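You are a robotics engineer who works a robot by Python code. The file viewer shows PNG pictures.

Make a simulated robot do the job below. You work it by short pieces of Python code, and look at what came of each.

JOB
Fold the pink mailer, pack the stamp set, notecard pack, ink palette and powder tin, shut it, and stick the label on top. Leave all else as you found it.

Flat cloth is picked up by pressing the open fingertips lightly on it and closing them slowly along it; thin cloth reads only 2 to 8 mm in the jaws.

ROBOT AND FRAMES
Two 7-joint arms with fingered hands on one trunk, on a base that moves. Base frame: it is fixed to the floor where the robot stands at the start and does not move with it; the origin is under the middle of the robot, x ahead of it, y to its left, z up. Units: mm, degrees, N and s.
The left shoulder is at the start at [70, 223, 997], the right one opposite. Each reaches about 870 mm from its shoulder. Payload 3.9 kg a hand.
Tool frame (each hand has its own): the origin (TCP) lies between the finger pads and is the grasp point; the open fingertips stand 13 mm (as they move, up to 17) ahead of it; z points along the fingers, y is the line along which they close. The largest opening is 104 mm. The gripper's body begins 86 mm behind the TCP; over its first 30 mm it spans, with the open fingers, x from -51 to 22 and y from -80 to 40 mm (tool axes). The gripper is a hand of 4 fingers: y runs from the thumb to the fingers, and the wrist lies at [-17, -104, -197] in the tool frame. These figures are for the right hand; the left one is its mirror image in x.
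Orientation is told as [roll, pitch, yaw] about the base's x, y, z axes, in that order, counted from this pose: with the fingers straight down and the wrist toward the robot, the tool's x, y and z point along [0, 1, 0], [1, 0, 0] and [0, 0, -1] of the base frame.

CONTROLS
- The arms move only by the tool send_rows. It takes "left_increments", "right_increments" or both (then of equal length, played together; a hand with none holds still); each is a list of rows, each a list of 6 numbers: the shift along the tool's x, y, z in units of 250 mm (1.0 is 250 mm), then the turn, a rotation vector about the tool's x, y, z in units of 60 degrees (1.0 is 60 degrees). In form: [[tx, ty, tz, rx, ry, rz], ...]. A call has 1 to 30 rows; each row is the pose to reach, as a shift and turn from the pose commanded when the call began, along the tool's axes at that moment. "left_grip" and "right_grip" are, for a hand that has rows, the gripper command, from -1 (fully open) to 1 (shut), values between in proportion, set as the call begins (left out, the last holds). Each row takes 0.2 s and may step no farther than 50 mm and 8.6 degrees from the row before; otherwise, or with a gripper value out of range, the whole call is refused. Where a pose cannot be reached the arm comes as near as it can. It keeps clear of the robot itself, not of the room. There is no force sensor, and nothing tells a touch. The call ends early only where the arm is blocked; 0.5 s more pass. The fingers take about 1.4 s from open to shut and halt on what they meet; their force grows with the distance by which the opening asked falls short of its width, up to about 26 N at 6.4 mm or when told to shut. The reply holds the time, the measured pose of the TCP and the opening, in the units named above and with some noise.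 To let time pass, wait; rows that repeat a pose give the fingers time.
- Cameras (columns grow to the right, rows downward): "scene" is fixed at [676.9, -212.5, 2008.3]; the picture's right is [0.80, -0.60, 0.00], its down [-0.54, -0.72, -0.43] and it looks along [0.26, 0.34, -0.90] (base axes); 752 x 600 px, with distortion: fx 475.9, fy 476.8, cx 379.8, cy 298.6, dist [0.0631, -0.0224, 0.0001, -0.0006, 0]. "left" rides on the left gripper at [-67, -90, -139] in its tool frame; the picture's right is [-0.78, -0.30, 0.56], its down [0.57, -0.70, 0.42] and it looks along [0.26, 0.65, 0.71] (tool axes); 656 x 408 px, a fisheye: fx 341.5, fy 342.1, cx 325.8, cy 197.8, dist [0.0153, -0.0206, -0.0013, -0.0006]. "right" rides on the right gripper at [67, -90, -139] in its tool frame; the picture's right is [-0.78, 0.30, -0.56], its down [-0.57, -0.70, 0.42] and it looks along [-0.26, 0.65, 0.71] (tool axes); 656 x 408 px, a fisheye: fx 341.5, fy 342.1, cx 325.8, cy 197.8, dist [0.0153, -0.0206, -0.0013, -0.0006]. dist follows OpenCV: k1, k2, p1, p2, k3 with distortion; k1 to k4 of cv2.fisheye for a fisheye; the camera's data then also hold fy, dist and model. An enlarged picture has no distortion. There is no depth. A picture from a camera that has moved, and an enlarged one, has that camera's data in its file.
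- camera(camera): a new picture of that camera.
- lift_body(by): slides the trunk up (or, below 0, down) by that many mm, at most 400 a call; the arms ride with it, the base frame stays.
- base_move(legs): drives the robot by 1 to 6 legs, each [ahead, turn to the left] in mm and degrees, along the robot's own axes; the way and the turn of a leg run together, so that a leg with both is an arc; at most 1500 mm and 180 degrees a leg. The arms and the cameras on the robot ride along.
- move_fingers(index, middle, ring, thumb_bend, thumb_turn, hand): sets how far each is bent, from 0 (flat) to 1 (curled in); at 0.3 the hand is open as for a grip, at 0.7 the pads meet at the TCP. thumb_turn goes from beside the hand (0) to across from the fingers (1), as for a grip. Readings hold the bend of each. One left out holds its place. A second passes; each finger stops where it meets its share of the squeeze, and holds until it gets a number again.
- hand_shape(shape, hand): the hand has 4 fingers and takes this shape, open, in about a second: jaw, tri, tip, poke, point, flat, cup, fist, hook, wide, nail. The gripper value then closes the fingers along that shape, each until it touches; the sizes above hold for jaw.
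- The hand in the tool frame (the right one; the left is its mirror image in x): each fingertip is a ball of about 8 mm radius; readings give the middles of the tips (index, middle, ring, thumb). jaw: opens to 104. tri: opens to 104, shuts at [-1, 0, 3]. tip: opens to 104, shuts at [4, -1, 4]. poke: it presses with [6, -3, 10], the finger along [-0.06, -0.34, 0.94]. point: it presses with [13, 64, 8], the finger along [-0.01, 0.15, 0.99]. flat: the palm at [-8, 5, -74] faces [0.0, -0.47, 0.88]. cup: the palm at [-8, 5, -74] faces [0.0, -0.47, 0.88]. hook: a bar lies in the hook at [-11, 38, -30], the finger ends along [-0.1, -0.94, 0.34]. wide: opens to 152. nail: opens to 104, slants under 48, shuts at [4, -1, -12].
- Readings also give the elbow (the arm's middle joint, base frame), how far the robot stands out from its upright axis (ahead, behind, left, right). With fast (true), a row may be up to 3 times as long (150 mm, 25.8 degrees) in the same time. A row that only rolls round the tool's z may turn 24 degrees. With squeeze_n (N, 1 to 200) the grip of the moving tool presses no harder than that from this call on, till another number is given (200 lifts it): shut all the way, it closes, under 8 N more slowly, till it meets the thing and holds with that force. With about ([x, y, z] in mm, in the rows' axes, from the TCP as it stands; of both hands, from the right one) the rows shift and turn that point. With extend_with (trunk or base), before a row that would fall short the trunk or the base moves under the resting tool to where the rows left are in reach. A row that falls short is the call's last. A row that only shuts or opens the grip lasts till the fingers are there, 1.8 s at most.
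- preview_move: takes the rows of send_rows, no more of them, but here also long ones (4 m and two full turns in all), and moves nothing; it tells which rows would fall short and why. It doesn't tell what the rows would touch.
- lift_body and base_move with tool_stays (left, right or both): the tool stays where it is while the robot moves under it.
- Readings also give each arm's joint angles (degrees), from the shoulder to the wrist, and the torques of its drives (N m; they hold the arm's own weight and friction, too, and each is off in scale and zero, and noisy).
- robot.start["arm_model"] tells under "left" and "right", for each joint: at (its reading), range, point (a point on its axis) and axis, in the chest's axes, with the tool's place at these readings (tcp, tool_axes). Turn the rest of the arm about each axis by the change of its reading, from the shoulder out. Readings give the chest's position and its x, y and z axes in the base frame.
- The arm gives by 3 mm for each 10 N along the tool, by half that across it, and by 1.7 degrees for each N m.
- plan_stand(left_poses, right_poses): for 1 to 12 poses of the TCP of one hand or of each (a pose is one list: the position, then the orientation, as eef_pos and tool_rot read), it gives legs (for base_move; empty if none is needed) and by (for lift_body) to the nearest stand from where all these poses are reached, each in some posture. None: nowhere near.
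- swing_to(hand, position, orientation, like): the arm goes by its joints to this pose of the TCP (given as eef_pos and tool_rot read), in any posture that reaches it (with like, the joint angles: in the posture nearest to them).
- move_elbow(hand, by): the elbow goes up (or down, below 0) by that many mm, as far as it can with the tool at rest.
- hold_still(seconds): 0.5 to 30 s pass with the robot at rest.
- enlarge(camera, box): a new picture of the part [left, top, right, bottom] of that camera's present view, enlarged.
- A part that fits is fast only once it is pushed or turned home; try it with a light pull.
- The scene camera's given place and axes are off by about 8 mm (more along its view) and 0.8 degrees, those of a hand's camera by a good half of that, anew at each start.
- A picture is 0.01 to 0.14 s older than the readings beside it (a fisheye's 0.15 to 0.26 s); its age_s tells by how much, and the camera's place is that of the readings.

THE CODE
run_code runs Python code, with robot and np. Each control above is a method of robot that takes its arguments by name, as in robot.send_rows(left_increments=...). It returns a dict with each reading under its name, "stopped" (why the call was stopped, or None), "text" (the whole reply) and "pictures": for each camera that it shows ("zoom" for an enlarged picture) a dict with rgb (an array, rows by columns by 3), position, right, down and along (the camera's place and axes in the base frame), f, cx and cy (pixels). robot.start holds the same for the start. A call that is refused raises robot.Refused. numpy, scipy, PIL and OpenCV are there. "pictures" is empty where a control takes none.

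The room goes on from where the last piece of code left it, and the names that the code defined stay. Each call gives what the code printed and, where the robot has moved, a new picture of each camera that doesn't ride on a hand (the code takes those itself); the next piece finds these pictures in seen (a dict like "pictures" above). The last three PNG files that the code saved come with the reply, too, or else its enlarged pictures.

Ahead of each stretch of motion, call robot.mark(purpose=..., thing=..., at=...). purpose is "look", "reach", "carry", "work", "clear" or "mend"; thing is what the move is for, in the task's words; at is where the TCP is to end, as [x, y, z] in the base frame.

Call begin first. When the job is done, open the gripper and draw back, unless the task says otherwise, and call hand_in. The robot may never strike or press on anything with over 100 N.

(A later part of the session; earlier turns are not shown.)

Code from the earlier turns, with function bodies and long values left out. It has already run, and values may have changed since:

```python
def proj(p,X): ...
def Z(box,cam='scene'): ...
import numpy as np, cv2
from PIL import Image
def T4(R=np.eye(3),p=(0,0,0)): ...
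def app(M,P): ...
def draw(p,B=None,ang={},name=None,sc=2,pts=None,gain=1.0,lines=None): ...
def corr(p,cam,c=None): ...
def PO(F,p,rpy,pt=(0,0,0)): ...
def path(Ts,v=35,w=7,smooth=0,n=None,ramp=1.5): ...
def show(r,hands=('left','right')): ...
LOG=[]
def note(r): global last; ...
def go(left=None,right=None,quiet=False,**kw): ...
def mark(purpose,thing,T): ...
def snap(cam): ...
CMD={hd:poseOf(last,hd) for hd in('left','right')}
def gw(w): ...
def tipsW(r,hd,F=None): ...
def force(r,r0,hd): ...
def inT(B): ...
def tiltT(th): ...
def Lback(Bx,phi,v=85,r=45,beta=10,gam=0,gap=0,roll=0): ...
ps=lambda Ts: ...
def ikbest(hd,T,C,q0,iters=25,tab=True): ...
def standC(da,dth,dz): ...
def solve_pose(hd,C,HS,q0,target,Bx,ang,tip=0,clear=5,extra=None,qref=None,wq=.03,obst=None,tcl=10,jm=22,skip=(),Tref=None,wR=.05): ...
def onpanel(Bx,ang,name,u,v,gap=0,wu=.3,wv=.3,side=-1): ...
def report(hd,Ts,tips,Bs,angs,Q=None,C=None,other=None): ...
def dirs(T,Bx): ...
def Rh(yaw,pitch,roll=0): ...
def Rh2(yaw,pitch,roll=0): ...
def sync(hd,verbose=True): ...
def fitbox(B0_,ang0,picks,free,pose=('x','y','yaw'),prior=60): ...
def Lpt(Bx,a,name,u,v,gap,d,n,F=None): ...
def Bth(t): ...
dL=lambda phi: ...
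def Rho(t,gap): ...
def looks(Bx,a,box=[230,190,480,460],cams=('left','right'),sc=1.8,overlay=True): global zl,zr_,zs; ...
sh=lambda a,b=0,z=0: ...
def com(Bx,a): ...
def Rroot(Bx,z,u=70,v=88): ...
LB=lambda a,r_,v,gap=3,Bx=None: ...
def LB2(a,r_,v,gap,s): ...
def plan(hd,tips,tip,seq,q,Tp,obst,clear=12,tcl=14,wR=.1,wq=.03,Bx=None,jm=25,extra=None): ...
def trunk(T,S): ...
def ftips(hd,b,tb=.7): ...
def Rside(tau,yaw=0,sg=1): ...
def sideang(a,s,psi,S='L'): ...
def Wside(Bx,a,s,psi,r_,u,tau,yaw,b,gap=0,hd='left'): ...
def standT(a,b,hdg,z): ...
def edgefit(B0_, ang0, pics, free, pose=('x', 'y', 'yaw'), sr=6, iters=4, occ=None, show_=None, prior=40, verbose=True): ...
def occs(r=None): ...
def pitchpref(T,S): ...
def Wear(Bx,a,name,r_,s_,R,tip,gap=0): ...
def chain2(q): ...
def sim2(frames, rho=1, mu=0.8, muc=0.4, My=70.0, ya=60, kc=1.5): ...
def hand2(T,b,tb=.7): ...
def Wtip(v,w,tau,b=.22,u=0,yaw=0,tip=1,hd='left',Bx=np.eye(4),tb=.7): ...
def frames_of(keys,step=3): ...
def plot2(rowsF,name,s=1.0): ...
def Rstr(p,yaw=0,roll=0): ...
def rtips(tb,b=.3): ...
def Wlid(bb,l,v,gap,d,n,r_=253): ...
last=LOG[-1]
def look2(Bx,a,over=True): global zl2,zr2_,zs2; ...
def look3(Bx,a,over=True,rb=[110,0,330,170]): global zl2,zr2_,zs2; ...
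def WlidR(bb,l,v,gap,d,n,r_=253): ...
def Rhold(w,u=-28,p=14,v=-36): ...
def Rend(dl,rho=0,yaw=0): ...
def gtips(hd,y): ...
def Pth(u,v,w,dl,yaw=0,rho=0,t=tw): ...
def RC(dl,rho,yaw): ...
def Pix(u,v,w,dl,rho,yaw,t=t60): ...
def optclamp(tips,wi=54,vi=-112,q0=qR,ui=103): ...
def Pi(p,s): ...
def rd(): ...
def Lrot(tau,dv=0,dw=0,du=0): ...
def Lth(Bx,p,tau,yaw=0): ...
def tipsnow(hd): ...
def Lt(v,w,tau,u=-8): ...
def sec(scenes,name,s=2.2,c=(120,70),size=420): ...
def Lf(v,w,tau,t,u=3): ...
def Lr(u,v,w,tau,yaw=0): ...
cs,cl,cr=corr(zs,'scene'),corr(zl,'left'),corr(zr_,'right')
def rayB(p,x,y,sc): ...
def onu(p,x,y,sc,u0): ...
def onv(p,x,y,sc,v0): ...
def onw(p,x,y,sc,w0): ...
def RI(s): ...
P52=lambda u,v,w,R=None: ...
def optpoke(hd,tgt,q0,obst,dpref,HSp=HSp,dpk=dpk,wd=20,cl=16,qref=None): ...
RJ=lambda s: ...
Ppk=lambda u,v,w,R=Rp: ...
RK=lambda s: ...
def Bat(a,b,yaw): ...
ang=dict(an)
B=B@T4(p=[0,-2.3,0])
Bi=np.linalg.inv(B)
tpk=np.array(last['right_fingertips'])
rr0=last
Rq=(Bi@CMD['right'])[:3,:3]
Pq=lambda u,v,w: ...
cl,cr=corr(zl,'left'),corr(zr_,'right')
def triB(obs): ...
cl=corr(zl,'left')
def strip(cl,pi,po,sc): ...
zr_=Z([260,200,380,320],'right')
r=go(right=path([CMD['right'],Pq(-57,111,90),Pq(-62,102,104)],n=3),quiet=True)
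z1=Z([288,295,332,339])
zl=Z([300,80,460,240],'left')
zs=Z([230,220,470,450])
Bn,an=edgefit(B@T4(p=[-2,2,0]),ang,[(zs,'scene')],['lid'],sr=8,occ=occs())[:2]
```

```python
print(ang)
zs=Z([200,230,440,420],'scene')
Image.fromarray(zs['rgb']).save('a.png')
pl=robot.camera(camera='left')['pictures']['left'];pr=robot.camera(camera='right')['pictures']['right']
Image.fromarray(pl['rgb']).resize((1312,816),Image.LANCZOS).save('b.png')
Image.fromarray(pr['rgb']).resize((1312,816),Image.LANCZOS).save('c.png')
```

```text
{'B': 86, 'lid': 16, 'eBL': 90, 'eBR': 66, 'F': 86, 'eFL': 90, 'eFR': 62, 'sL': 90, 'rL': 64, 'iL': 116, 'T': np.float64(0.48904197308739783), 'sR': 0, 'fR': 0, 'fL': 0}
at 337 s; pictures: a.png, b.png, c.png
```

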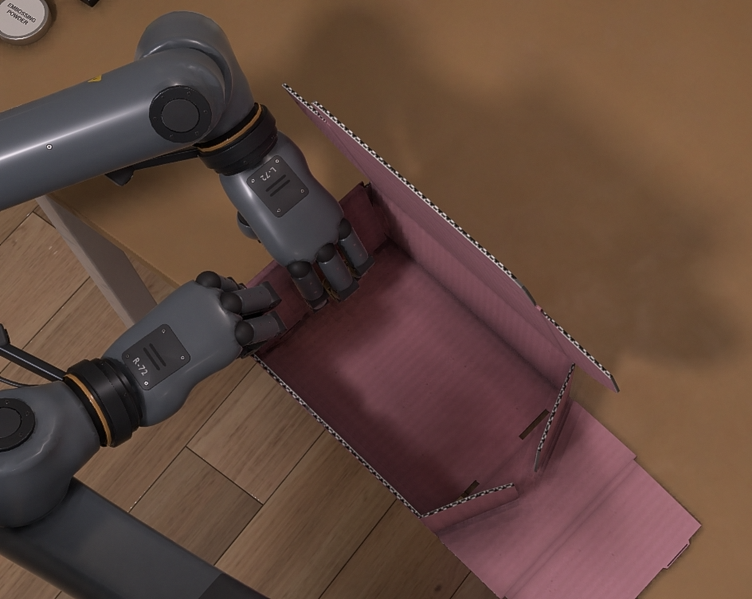

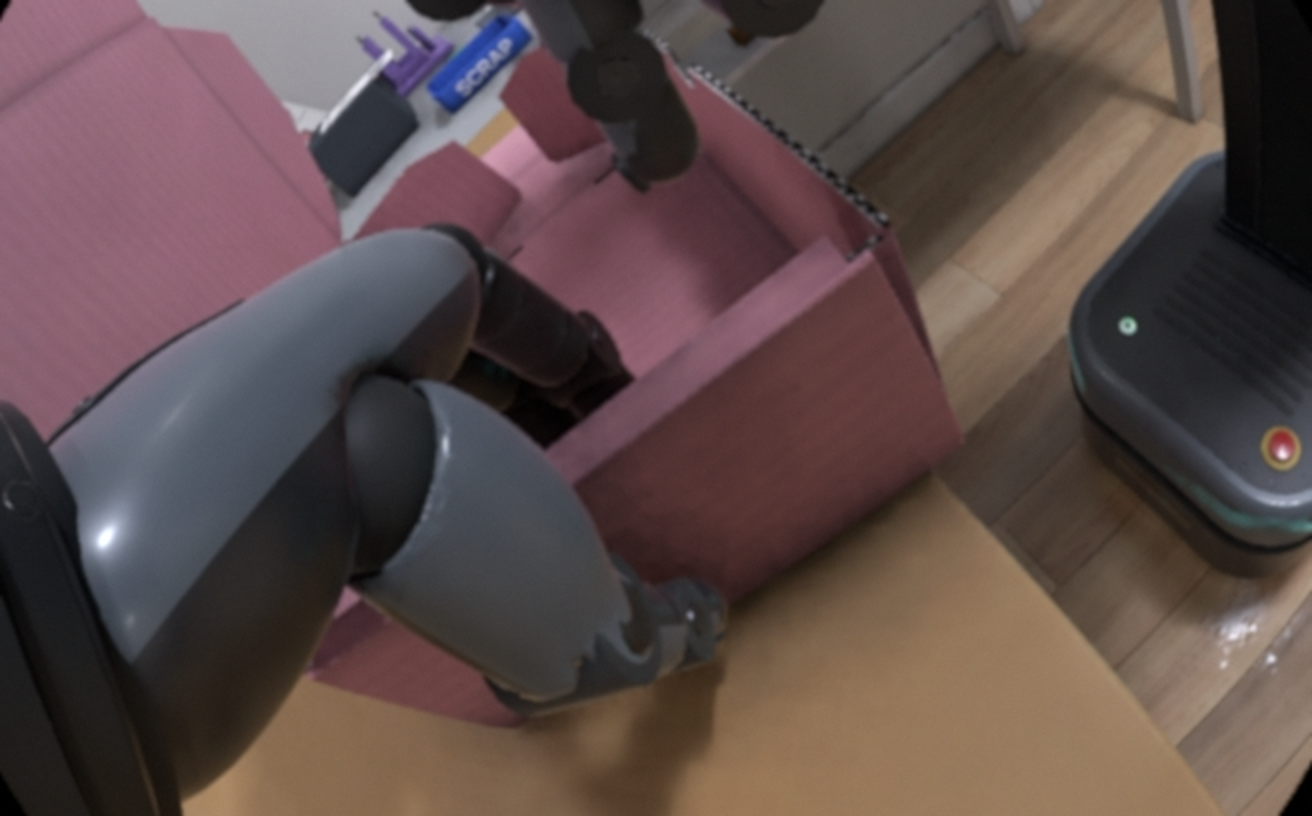

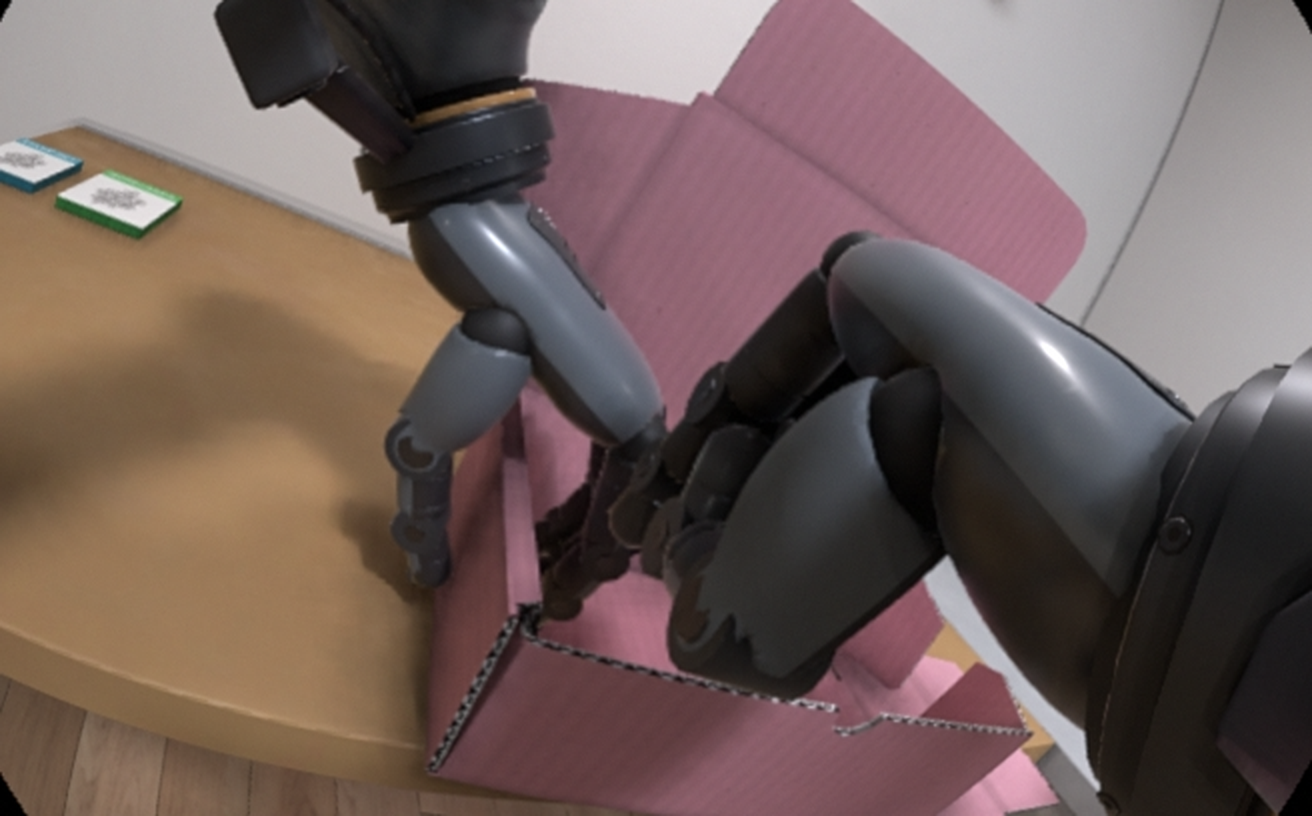

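```python
keys=set()
for r in LOG: keys|=set(r.keys())
print(sorted(keys))
print([r['t'] for r in LOG if 'click' in r.get('text','').lower()])
for r in LOG:
    if r['t']>270:
        tl=tipsW(r,'left',B);tr=tipsW(r,'right',B)
        print(round(r['t'],1),'Lw',r['left_gripper_width'],'Lmid',tl[1].round(1),'Lth',tl[3].round(1),'| R',tr[0].round(1),'F',force(r,rr0,'right').round(0),r['stopped'])
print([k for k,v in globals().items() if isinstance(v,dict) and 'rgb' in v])
```

```text
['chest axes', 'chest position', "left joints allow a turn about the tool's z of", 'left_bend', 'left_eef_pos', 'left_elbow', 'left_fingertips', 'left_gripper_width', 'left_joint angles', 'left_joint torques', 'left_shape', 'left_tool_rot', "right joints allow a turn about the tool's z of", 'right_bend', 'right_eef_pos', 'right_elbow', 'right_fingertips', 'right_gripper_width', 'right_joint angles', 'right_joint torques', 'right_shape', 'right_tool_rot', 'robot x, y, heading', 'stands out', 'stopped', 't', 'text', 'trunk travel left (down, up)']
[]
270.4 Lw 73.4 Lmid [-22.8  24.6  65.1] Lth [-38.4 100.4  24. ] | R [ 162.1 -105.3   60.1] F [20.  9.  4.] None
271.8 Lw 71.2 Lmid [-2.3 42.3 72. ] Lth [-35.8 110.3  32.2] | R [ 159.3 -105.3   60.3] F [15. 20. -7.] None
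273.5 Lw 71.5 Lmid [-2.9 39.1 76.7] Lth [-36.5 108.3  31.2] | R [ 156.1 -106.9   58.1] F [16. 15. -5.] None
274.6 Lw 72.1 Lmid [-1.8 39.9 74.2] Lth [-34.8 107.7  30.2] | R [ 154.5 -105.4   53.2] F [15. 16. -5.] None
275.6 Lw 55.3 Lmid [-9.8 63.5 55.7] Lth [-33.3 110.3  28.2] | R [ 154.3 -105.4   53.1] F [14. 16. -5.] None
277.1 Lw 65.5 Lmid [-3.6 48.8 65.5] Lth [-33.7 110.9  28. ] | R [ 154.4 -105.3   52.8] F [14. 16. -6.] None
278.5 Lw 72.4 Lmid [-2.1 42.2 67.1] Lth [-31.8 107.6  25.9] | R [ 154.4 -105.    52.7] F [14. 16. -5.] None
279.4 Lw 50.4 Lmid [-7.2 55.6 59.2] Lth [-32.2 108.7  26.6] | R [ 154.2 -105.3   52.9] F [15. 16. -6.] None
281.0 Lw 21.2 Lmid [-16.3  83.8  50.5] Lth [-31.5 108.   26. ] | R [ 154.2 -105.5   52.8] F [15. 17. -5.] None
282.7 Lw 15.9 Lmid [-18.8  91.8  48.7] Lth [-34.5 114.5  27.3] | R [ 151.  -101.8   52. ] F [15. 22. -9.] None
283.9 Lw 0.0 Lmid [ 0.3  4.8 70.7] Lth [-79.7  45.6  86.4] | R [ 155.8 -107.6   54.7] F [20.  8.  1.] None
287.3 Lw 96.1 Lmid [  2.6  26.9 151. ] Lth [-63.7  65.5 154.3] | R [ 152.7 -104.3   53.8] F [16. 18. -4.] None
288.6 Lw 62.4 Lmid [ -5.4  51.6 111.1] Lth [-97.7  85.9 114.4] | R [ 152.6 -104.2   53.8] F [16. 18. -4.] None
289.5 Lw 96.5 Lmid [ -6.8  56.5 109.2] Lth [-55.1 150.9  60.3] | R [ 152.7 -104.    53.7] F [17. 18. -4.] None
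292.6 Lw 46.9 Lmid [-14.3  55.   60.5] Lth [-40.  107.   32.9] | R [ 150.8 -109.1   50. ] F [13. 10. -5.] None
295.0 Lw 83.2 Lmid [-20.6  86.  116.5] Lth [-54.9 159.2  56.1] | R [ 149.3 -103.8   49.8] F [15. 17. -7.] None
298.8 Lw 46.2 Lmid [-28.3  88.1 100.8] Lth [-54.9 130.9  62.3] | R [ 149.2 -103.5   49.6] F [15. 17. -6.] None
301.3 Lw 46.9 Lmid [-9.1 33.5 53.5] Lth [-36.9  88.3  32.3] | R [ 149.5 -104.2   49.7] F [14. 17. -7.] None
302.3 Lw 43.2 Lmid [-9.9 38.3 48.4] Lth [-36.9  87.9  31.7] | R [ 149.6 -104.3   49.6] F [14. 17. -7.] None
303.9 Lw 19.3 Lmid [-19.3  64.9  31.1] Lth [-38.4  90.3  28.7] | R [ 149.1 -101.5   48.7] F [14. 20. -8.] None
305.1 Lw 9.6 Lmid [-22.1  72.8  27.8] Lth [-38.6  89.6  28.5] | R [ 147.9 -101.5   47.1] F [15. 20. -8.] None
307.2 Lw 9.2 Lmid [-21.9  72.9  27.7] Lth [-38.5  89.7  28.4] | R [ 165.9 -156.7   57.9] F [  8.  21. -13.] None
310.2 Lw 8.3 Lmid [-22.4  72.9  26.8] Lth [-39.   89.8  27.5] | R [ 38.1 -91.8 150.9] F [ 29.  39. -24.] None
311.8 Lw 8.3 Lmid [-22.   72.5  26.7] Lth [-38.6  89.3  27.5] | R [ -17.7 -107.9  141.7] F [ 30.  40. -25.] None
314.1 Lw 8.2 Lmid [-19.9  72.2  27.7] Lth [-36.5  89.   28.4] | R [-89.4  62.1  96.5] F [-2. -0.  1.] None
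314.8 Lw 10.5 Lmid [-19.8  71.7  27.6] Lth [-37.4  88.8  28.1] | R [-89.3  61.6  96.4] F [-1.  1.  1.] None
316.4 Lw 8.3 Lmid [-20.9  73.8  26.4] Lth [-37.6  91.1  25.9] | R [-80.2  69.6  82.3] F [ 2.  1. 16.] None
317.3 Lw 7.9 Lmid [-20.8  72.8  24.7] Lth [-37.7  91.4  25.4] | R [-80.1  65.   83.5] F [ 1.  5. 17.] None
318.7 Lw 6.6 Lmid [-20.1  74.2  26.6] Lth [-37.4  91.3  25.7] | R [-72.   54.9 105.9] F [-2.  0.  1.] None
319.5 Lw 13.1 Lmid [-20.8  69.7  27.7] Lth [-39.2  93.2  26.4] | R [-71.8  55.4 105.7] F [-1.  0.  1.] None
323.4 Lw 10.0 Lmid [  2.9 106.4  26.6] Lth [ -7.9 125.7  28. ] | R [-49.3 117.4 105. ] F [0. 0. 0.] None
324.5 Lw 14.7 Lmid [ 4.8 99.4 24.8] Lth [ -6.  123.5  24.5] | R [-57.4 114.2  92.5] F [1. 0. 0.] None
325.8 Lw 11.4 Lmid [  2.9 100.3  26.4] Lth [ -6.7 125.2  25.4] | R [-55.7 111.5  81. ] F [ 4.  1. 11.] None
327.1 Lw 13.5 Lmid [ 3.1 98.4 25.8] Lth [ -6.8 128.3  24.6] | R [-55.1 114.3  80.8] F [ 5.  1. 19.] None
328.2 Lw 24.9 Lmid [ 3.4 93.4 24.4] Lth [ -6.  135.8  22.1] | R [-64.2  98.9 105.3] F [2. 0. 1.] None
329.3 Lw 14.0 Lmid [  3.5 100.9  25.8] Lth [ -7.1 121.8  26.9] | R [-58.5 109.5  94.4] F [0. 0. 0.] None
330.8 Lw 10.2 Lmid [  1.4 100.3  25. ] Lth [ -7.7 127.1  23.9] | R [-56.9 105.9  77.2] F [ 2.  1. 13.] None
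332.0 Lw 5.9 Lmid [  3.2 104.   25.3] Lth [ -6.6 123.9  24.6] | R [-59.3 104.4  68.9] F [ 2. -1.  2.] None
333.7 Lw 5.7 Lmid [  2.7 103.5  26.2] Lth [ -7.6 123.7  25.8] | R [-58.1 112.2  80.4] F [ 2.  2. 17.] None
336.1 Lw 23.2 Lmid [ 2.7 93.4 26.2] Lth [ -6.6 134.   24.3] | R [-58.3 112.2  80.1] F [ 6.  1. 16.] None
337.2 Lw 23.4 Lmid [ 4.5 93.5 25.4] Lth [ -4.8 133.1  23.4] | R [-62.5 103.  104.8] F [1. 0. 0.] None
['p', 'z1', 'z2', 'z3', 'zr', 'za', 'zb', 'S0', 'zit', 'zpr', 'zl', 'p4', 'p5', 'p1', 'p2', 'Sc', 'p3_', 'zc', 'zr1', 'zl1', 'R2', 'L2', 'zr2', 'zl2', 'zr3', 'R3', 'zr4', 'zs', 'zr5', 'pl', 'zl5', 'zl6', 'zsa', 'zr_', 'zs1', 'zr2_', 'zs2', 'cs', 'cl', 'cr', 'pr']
at 337 s; pictures: none, as the robot has not moved
```

```python
def tile(names,fn,H=400,g=1.6):
    ims=[]
    for n in names:
        p_=globals()[n] if isinstance(n,str) else n
        im=np.clip(p_['rgb'].astype(float)*g,0,255).astype(np.uint8);im=cv2.resize(im,(int(im.shape[1]*H/im.shape[0]),H),interpolation=cv2.INTER_AREA if im.shape[0]>H else cv2.INTER_CUBIC)
        im=np.ascontiguousarray(im)
        if isinstance(n,str): cv2.putText(im,n,(5,20),0,.7,(255,255,0),2)
        ims.append(im)
    Image.fromarray(np.hstack(ims)).save(fn)
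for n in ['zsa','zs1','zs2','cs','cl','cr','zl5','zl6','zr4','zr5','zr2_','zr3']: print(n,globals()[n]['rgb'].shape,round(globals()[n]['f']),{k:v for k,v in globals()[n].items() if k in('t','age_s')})
tile(['zs1','zs2','cs'],'a.png',H=560,g=2)
tile(['zl5','zl6','cl'],'b.png',H=480)
tile(['zr5','zr2_','cr'],'c.png',H=480)
```

```text
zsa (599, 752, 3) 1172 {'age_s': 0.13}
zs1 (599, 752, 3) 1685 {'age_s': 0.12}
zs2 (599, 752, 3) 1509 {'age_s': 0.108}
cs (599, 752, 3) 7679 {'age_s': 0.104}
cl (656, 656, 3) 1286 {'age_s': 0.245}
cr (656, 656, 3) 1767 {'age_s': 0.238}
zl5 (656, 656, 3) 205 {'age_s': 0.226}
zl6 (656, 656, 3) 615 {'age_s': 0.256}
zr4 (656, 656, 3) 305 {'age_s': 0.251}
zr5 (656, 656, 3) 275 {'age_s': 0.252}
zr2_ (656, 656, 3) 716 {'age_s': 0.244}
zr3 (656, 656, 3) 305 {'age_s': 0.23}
at 337 s; pictures: b.png, c.png
```

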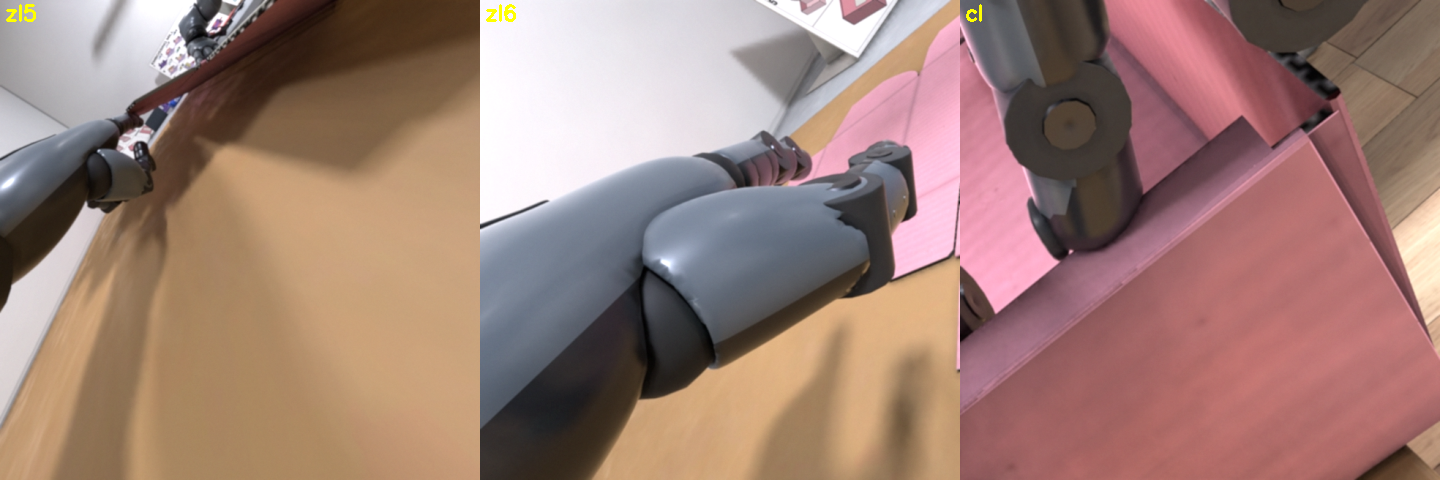

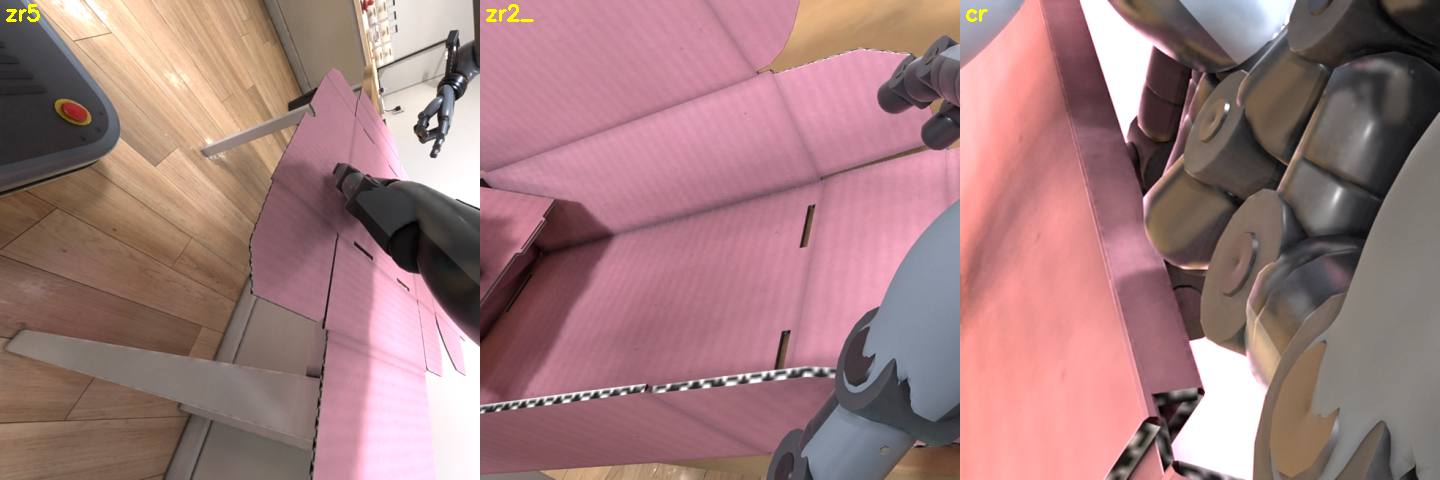

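```python
tile(['cs'],'a.png',H=700,g=2.2)
sc_=snap('scene');q=corr(sc_,'scene')
Bnow=Bn
for nm,P in dict(tabB=[41,-272,0],tabF=[-41,-272,0],slotB=[41,-114,0],slotF=[-41,-114,0]).items(): print(nm,proj(q,app(Bnow,[P])))
u0=proj(q,app(Bnow,[[41,-272,0]]))[0];u1=proj(q,app(Bnow,[[41,-114,0]]))[0]
za=Z([int(u0[0]-14),int(u0[1]-11),int(u0[0]+14),int(u0[1]+11)]);zb=Z([int(u1[0]-14),int(u1[1]-11),int(u1[0]+14),int(u1[1]+11)])
tile([za,zb],'b.png',H=560,g=1.8)
tile(['cr'],'c.png',H=900,g=1.2)
```

```text
tabB [[415.8 405.8]]
tabF [[393.7 430.1]]
slotB [[370.8 363.8]]
slotF [[348.5 386.3]]
at 337 s; pictures: a.png, b.png, c.png
```

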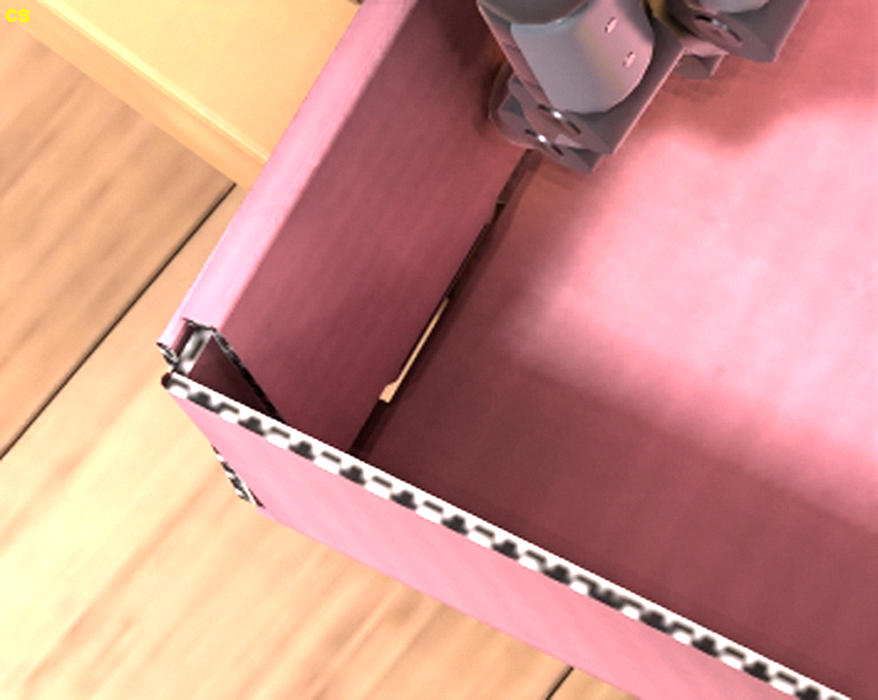

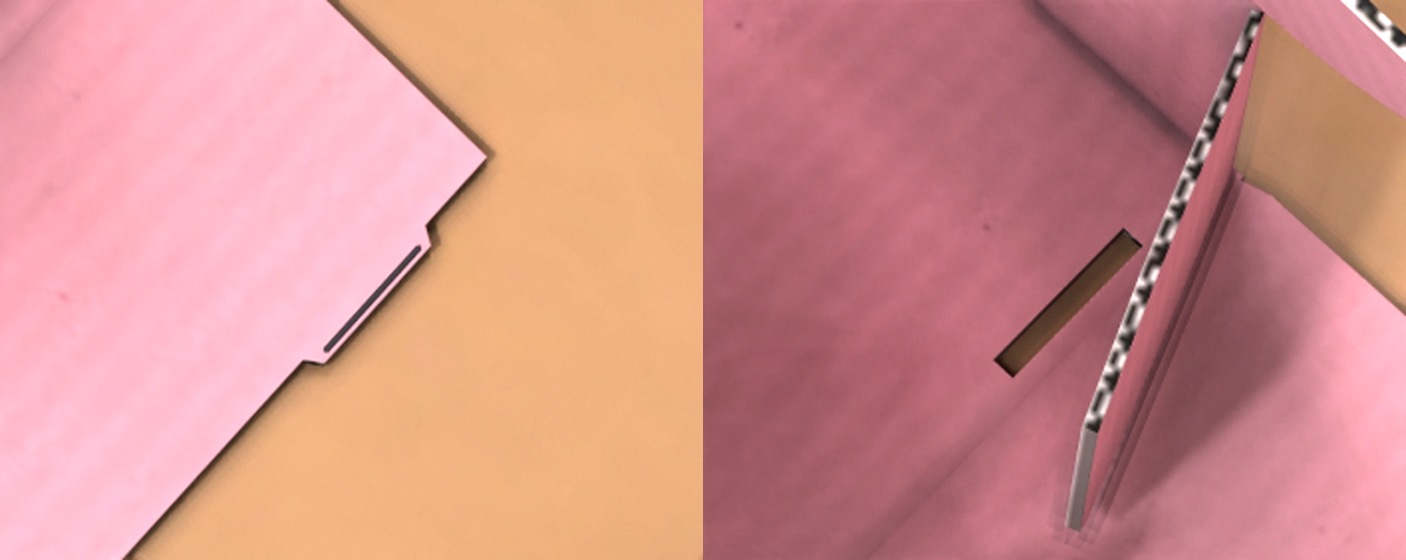

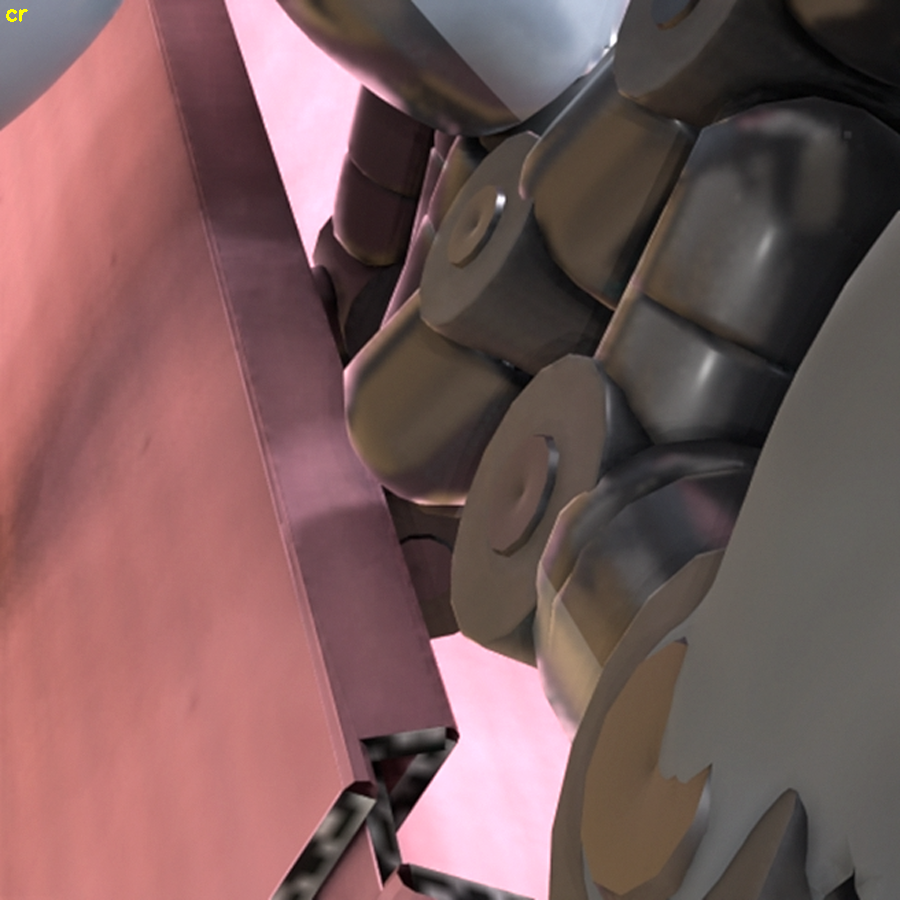

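```python
mark('mend','pink mailer: left inner wall out against the ears',CMD['left'])
r=go(left=[CMD['left']]*3,left_grip=1,squeeze_n=8)
mark('reach','pink mailer: front wall and top of the left wall',CMD['right'])
r=note(robot.move_fingers(hand='right',thumb_bend=.57,thumb_turn=1));show(r)
print(tipsW(r,'left',B).round(1),tipsW(r,'right',B).round(1))
def views(boxr=[225,260,305,340],boxl=[380,85,460,165],boxs=[270,275,340,345]):
    global cs,cl,cr
    cr=Z(boxr,'right');cl=Z(boxl,'left');cs=Z(boxs)
    tile([cr,cl],'a.png',H=656,g=1.5);tile([cs],'b.png',H=656,g=1.8)
views()
pr=snap('right');Image.fromarray(pr['rgb']).resize((1312,816),Image.LANCZOS).save('c.png')
```

```text
t 338.8 stopped None chest [306.0, 46.7, 1207.6]
left table [65.3 68.3 29. ] [  0.   -4.3 -99.1] err(table) [-1.2  0.  -0.2] rot [-0.3 -0.   0.1] w 15.1
   q [36.0, 35.6, -34.2, 86.1, 86.4, -78.8, -65.2] tau [15.21, 5.24, 7.33, 6.17, 0.0, 0.34, 0.09] 
   tips [[-8.8, 13.2, 3.1], [11.1, 13.0, 2.4], [30.2, 12.2, 0.0], [0.0, -10.0, 1.0]] [0.68, 0.67, 0.67, 0.65, 1.0]
t 340.1 stopped None chest [306.0, 46.7, 1207.6]
left table [65.4 68.4 29. ] [ -0.1  -4.3 -99. ] err(table) [-1.1  0.2 -0.2] rot [-0.3 -0.1  0.1] w 14.6
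   q [36.0, 35.6, -34.2, 86.1, 86.4, -78.8, -65.2] tau [15.51, 4.62, 7.28, 6.28, 0.08, 0.32, 0.09] 
   tips [[-8.8, 13.2, 3.1], [11.1, 13.0, 2.4], [30.2, 12.2, 0.0], [0.0, -10.0, 1.0]] [0.68, 0.67, 0.67, 0.65, 1.0]
right table [  5.7  56.4 107.5] [ 11.8 -34.7 -23.1] err(table) [0.9 0.9 0.6] rot [0.3 0.  0.1] w 1.7
   q [43.5, 12.7, -85.7, 97.7, -27.5, -106.0, 111.1] tau [13.62, -3.46, 9.28, 3.86, -1.31, -0.23, -0.02] 
   tips [[6.7, -1.9, 2.8], [-11.2, -3.8, -46.2], [-30.3, -6.2, -54.0], [2.3, -13.2, -9.2]] [0.71, 0.93, 0.95, 0.54, 1.0]
[[-17.1 101.8  25.2]
 [  2.8 101.3  25.9]
 [ 21.9 101.6  28.2]
 [ -7.4 124.8  25.6]] [[ -64.4  102.8  103.6]
 [ -97.8   83.8  138.9]
 [-107.4   65.5  140.6]
 [ -81.1  100.6  106.1]]
at 340 s; pictures: scene, a.png, b.png, c.png
```

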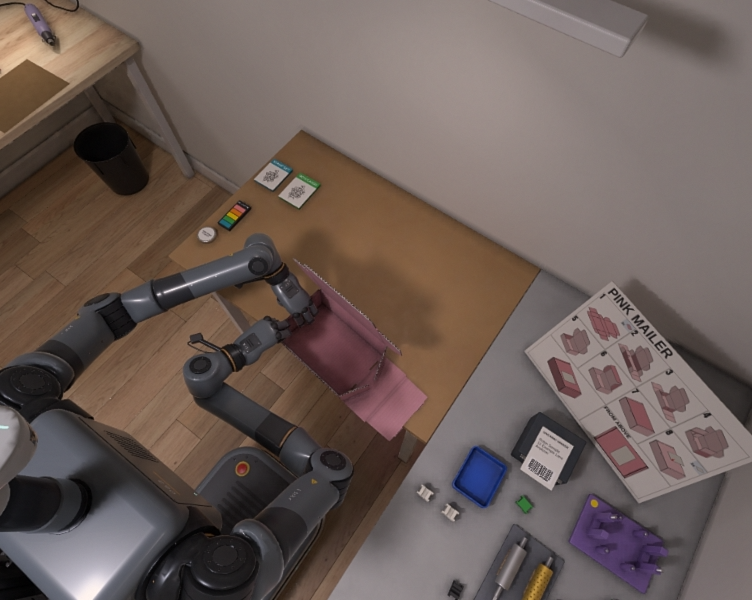

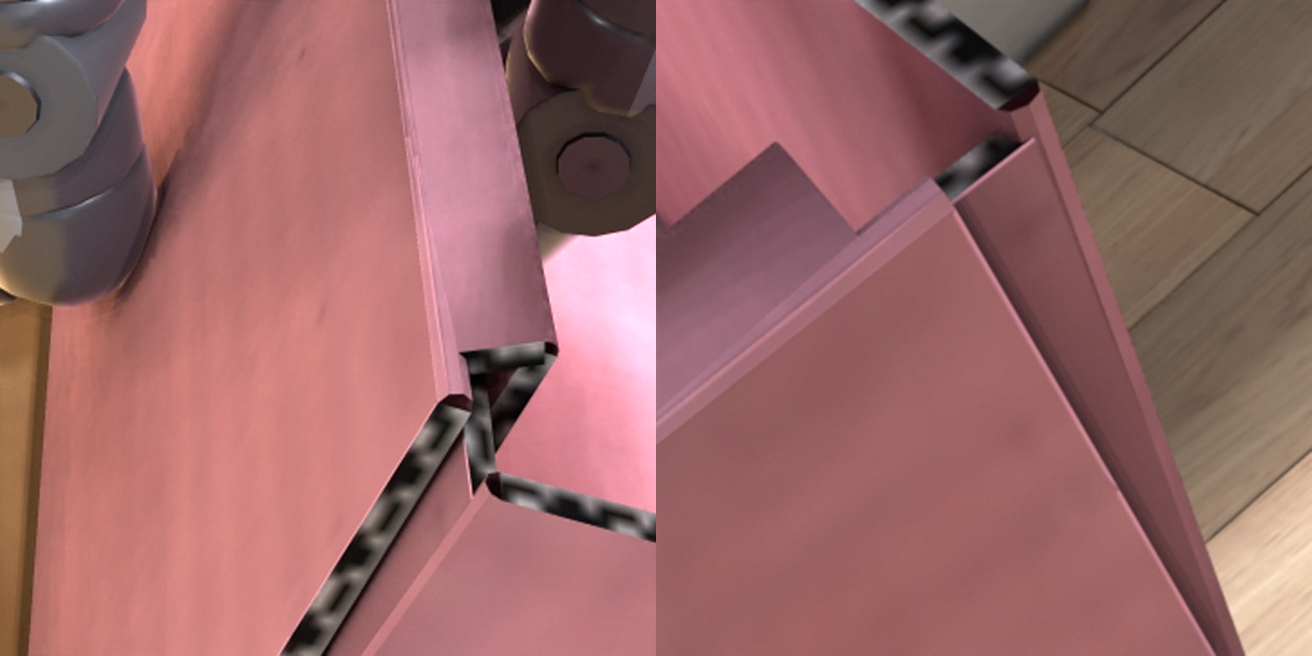

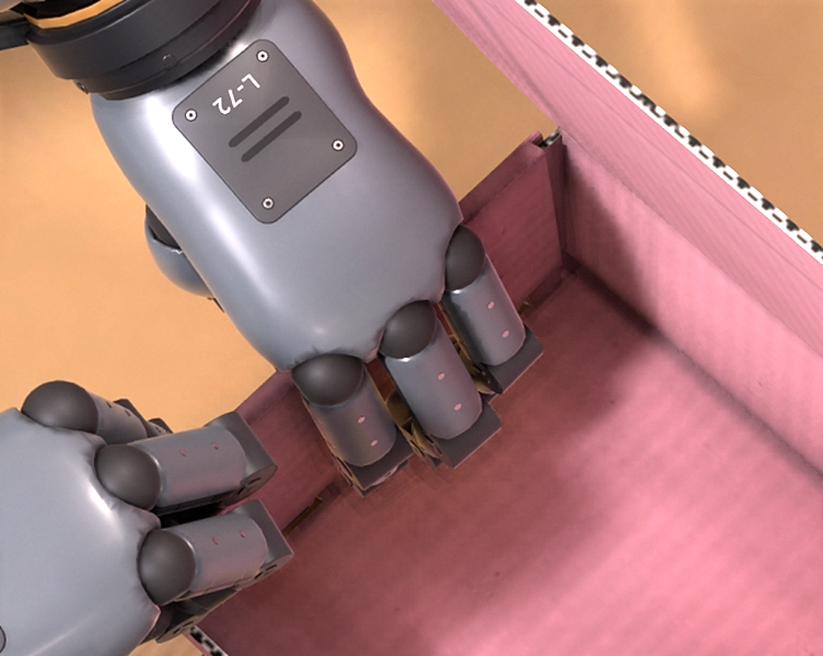

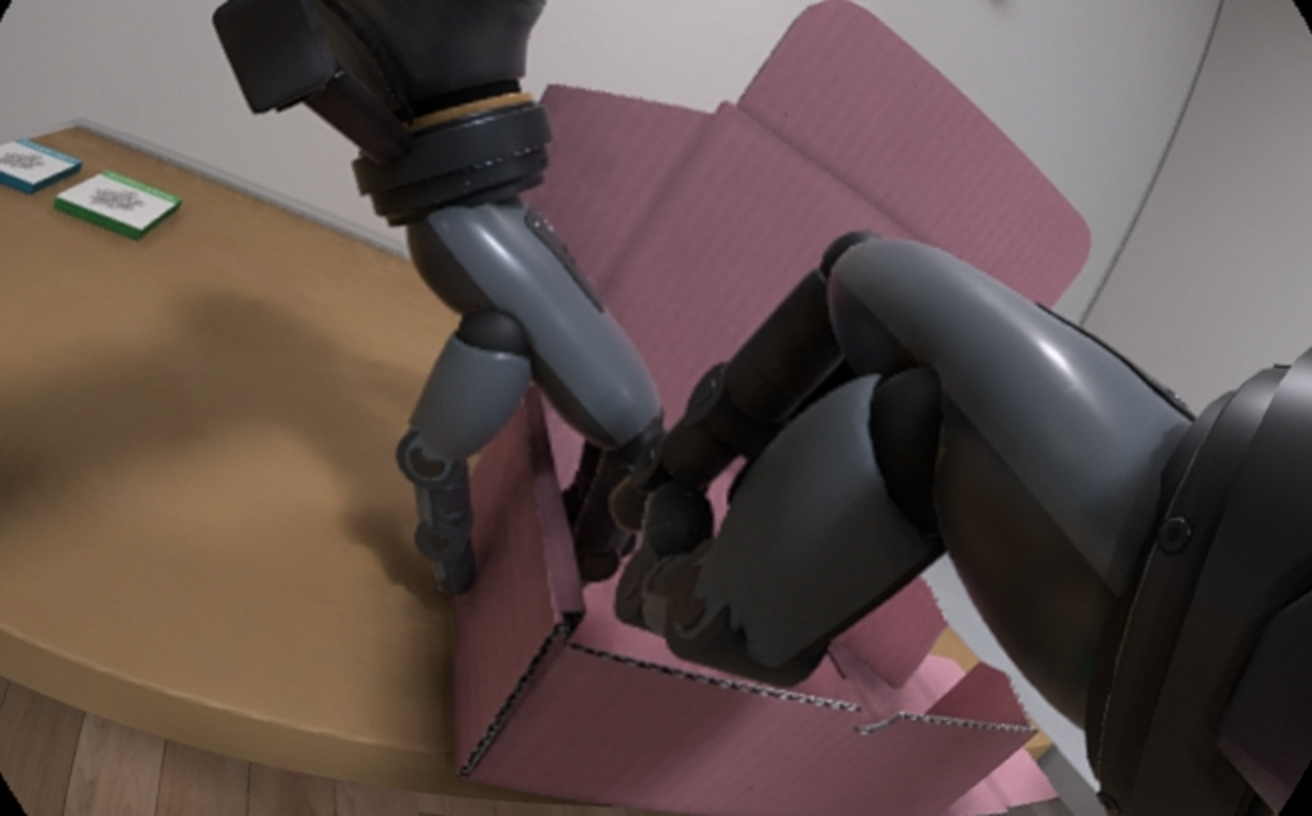

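```python
r=note(robot.move_fingers(hand='right',thumb_bend=.55));show(r,['right'])
print(tipsW(r,'right',B).round(1))
views(boxs=[288,295,318,325])
```

```text
t 341.0 stopped None chest [306.0, 46.7, 1207.6]
right table [  5.6  56.5 107.5] [ 11.8 -34.7 -23.1] err(table) [0.8 0.9 0.6] rot [0.3 0.1 0. ] w 10.9
   q [43.5, 12.7, -85.7, 97.7, -27.5, -106.0, 111.1] tau [13.95, -3.0, 9.33, 3.73, -1.33, -0.19, -0.03] 
   tips [[6.3, -3.4, 2.4], [-11.2, -3.8, -46.2], [-30.3, -6.2, -54.0], [0.3, -28.3, 2.7]] [0.72, 0.93, 0.95, 0.6, 1.0]
[[ -66.   102.7  103. ]
 [ -97.8   83.8  138.9]
 [-107.4   65.4  140.6]
 [ -86.4  102.6   87.6]]
at 341 s; pictures: scene, a.png, b.png
```

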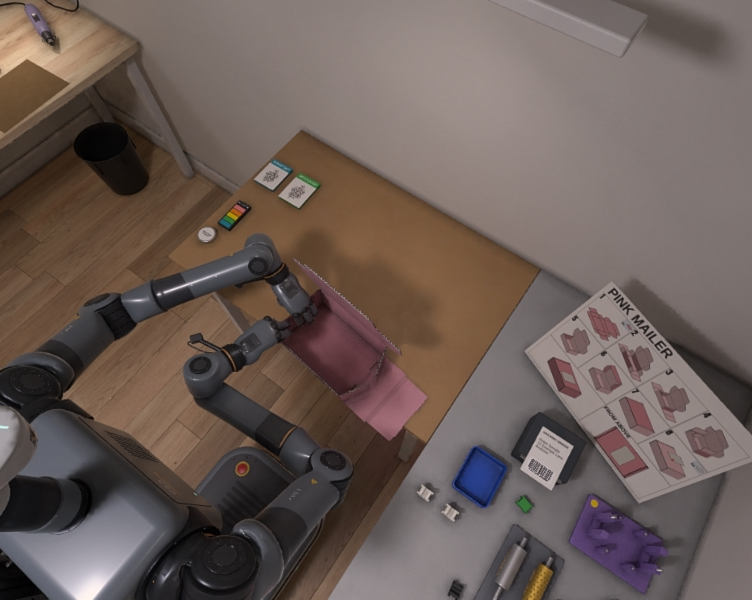

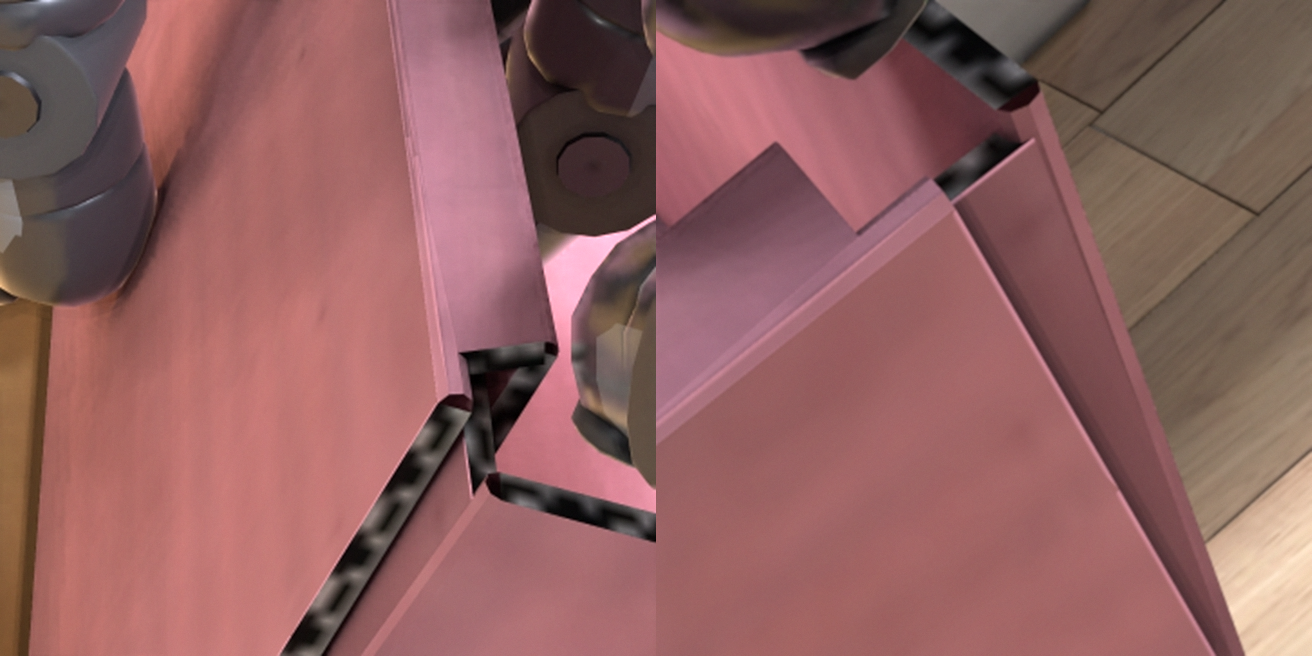

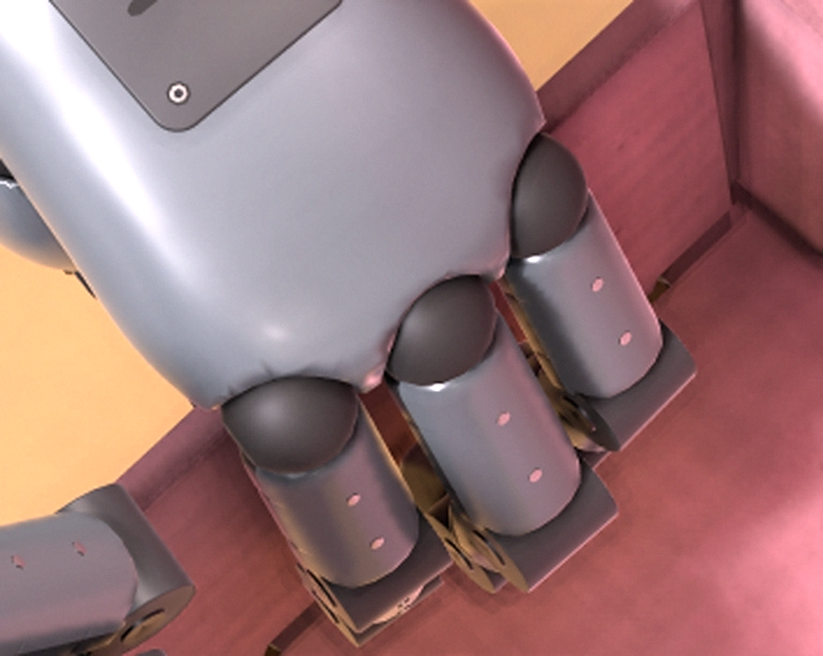

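```python
print(tipsnow('right').round(1))
```

```text
[[  6.4  -2.2   2.2]
 [-11.1  -2.8 -45.5]
 [-29.4  -5.7 -53.9]
 [  0.  -27.3   2.9]]
at 341 s; pictures: scene
```

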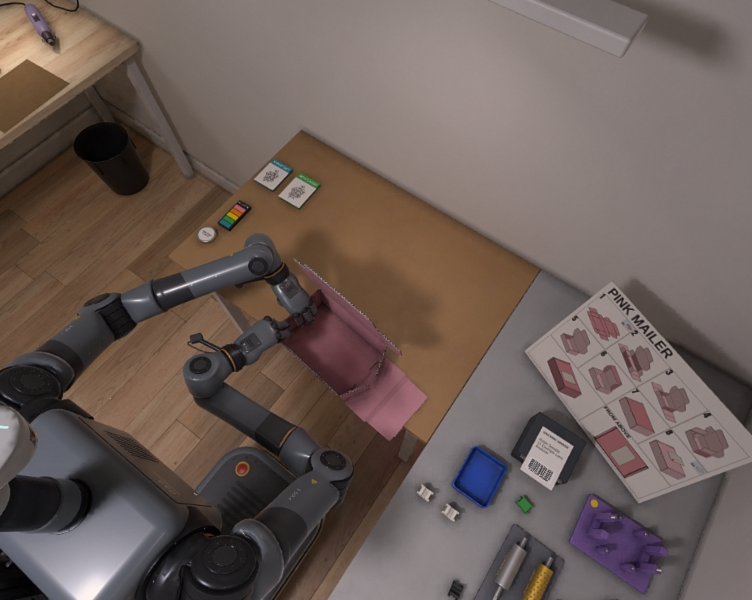

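```python
R_=corr(cr,'right');L_=corr(cl,'left')
for nm,a_,b_ in [('strip inner',(549,342),(121,143)),('strip outer',(460,352),(201,232)),('side top outer',(440,399),(295,203)),('front top',(490,476),(379,83))]:
    print(nm,*triB([rayB(R_,*a_,1),rayB(L_,*b_,1)]))
strip(L_,(121,143),(201,232),1);strip(R_,(549,342),(460,352),1)
print('side bottom/front', onu(R_,32,640,1,-60), onu(R_,280,656,1,-80))
print('thumb',tipsW(last,'left',B)[3])
Lf=snap('left');Lf=corr(Lf,'left');Rf=corr(snap('right'),'right')
zl=Z([330,40,530,240],'left');zr=Z([200,230,380,408],'right');tile([zr,zl],'a.png',H=656,g=1.5)
```

```text
strip inner [-80.  111.2  81.6] [0.5, 0.5]
strip outer [-80.2 116.8  78.8] [0.5, 0.5]
side top outer [-84.2 118.2  77.8] [0.5, 0.5]
front top [-90.6 115.3  78. ] [0.5, 0.5]
[-76.  139.6 103.5] [-76.  144.3 102.1] phi 16.4 len 4.9
[-76.  109.4  78.1] [-76.  115.   75.2] phi 26.9 len 6.4
side bottom/front [-60.  127.   25.8] [-80.  116.9  49.1]
thumb [ -7.4 124.8  25.5]
at 341 s; pictures: a.png
```

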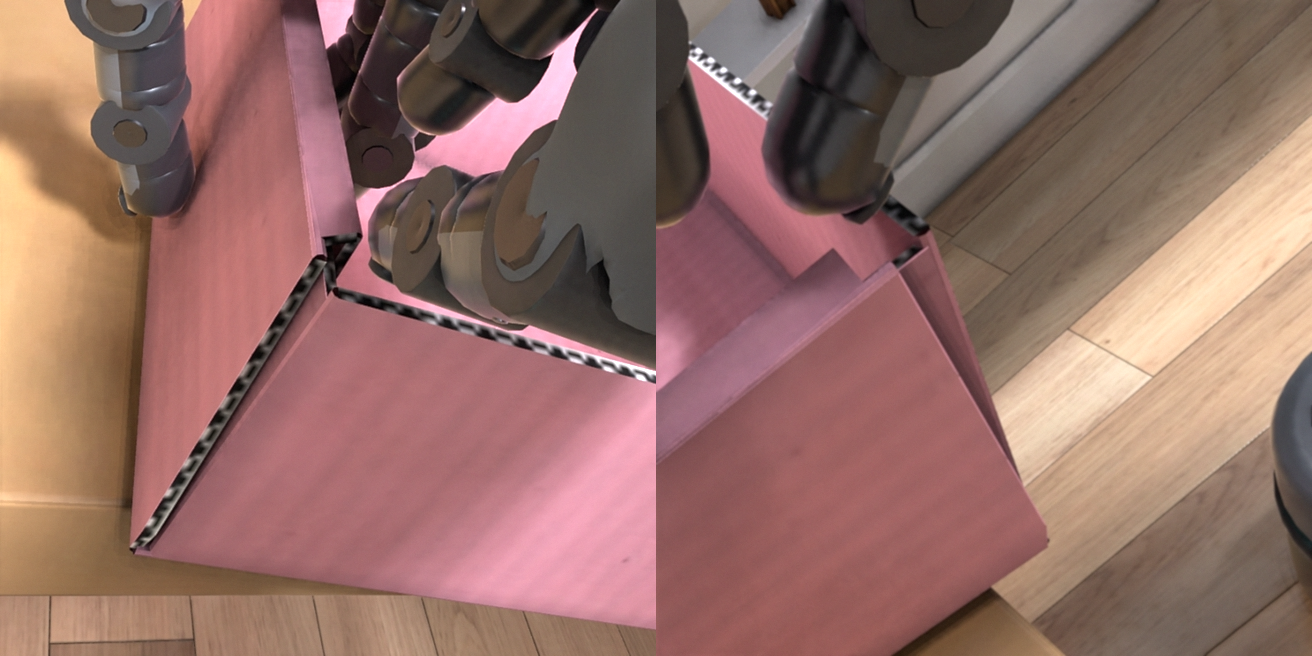

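```python
mark('work','pink mailer: press the left tabs into their slots',Pq(-58,111,74))
r=note(robot.move_fingers(hand='right',thumb_bend=.5))
tq=np.array(r['right_fingertips']);print(tq);off=Rq@(tq[3]-tq[0]);print('thumb offset',off)
Pq=lambda u,v,w:PO(B,[u,v,w],Rq,tq[0])
ui=-88.5-off[0];print('index u',ui)
assert -66<ui<-50
rr0=r
P=path([CMD['right'],Pq(ui-13,109,97),Pq(ui-12,112,89),Pq(ui-2,112,88),Pq(ui,112,83)],v=9,smooth=.6)+path([Pq(ui,112,83),Pq(ui,110.5,73)],v=4,ramp=.5)
r=go(right=P)
print(tipsW(r,'right',B).round(1),force(r,rr0,'right'),tipsW(r,'left',B).round(1))
def vr(p,r_=40,cam='right'):
    c=proj(corr(snap(cam),cam),app(B,[p]))[0];x=int(np.clip(c[0],r_,656-r_));y=int(np.clip(c[1],r_,408-r_));return [x-r_,y-r_,x+r_,y+r_]
views(vr([-78,114,76],55),vr([-76,114,76],45,'left'),[280,290,330,340])
```

```text
[[  6.3  -3.4   2.4]
 [-11.2  -3.8 -46.2]
 [-30.3  -6.2 -54. ]
 [ -0.7 -39.2   3.8]]
thumb offset [-28.5   1.4 -22.8]
index u -60.03895377202157
t 344.8 stopped None chest [304.4, 46.2, 1206.7]
right table [12.1 64.7 84.3] [ 12.6 -34.9 -23.3] err(table) [-0.3  1.3  6.8] rot [0.  0.7 0.2] w 19.9
   q [42.6, 10.7, -86.5, 91.9, -28.4, -102.6, 114.0] tau [7.32, 0.61, 4.9, 1.49, 1.59, -0.11, -0.18] 
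   tips [[7.1, -2.1, 2.2], [-11.2, -3.8, -46.2], [-30.3, -6.2, -54.0], [-0.9, -36.4, 1.7]] [0.71, 0.93, 0.95, 0.6, 1.0]
[[ -59.5  112.2   80.9]
 [ -92.6   92.3  115.4]
 [-102.1   73.9  116.9]
 [ -88.   112.4   60.3]] [ 3.   1.7 12.7] [[-16.6 102.7  24.5]
 [  2.2 102.1  23.9]
 [ 21.8 101.1  27.9]
 [ -6.6 124.5  24.5]]
at 345 s; pictures: scene, a.png, b.png
```

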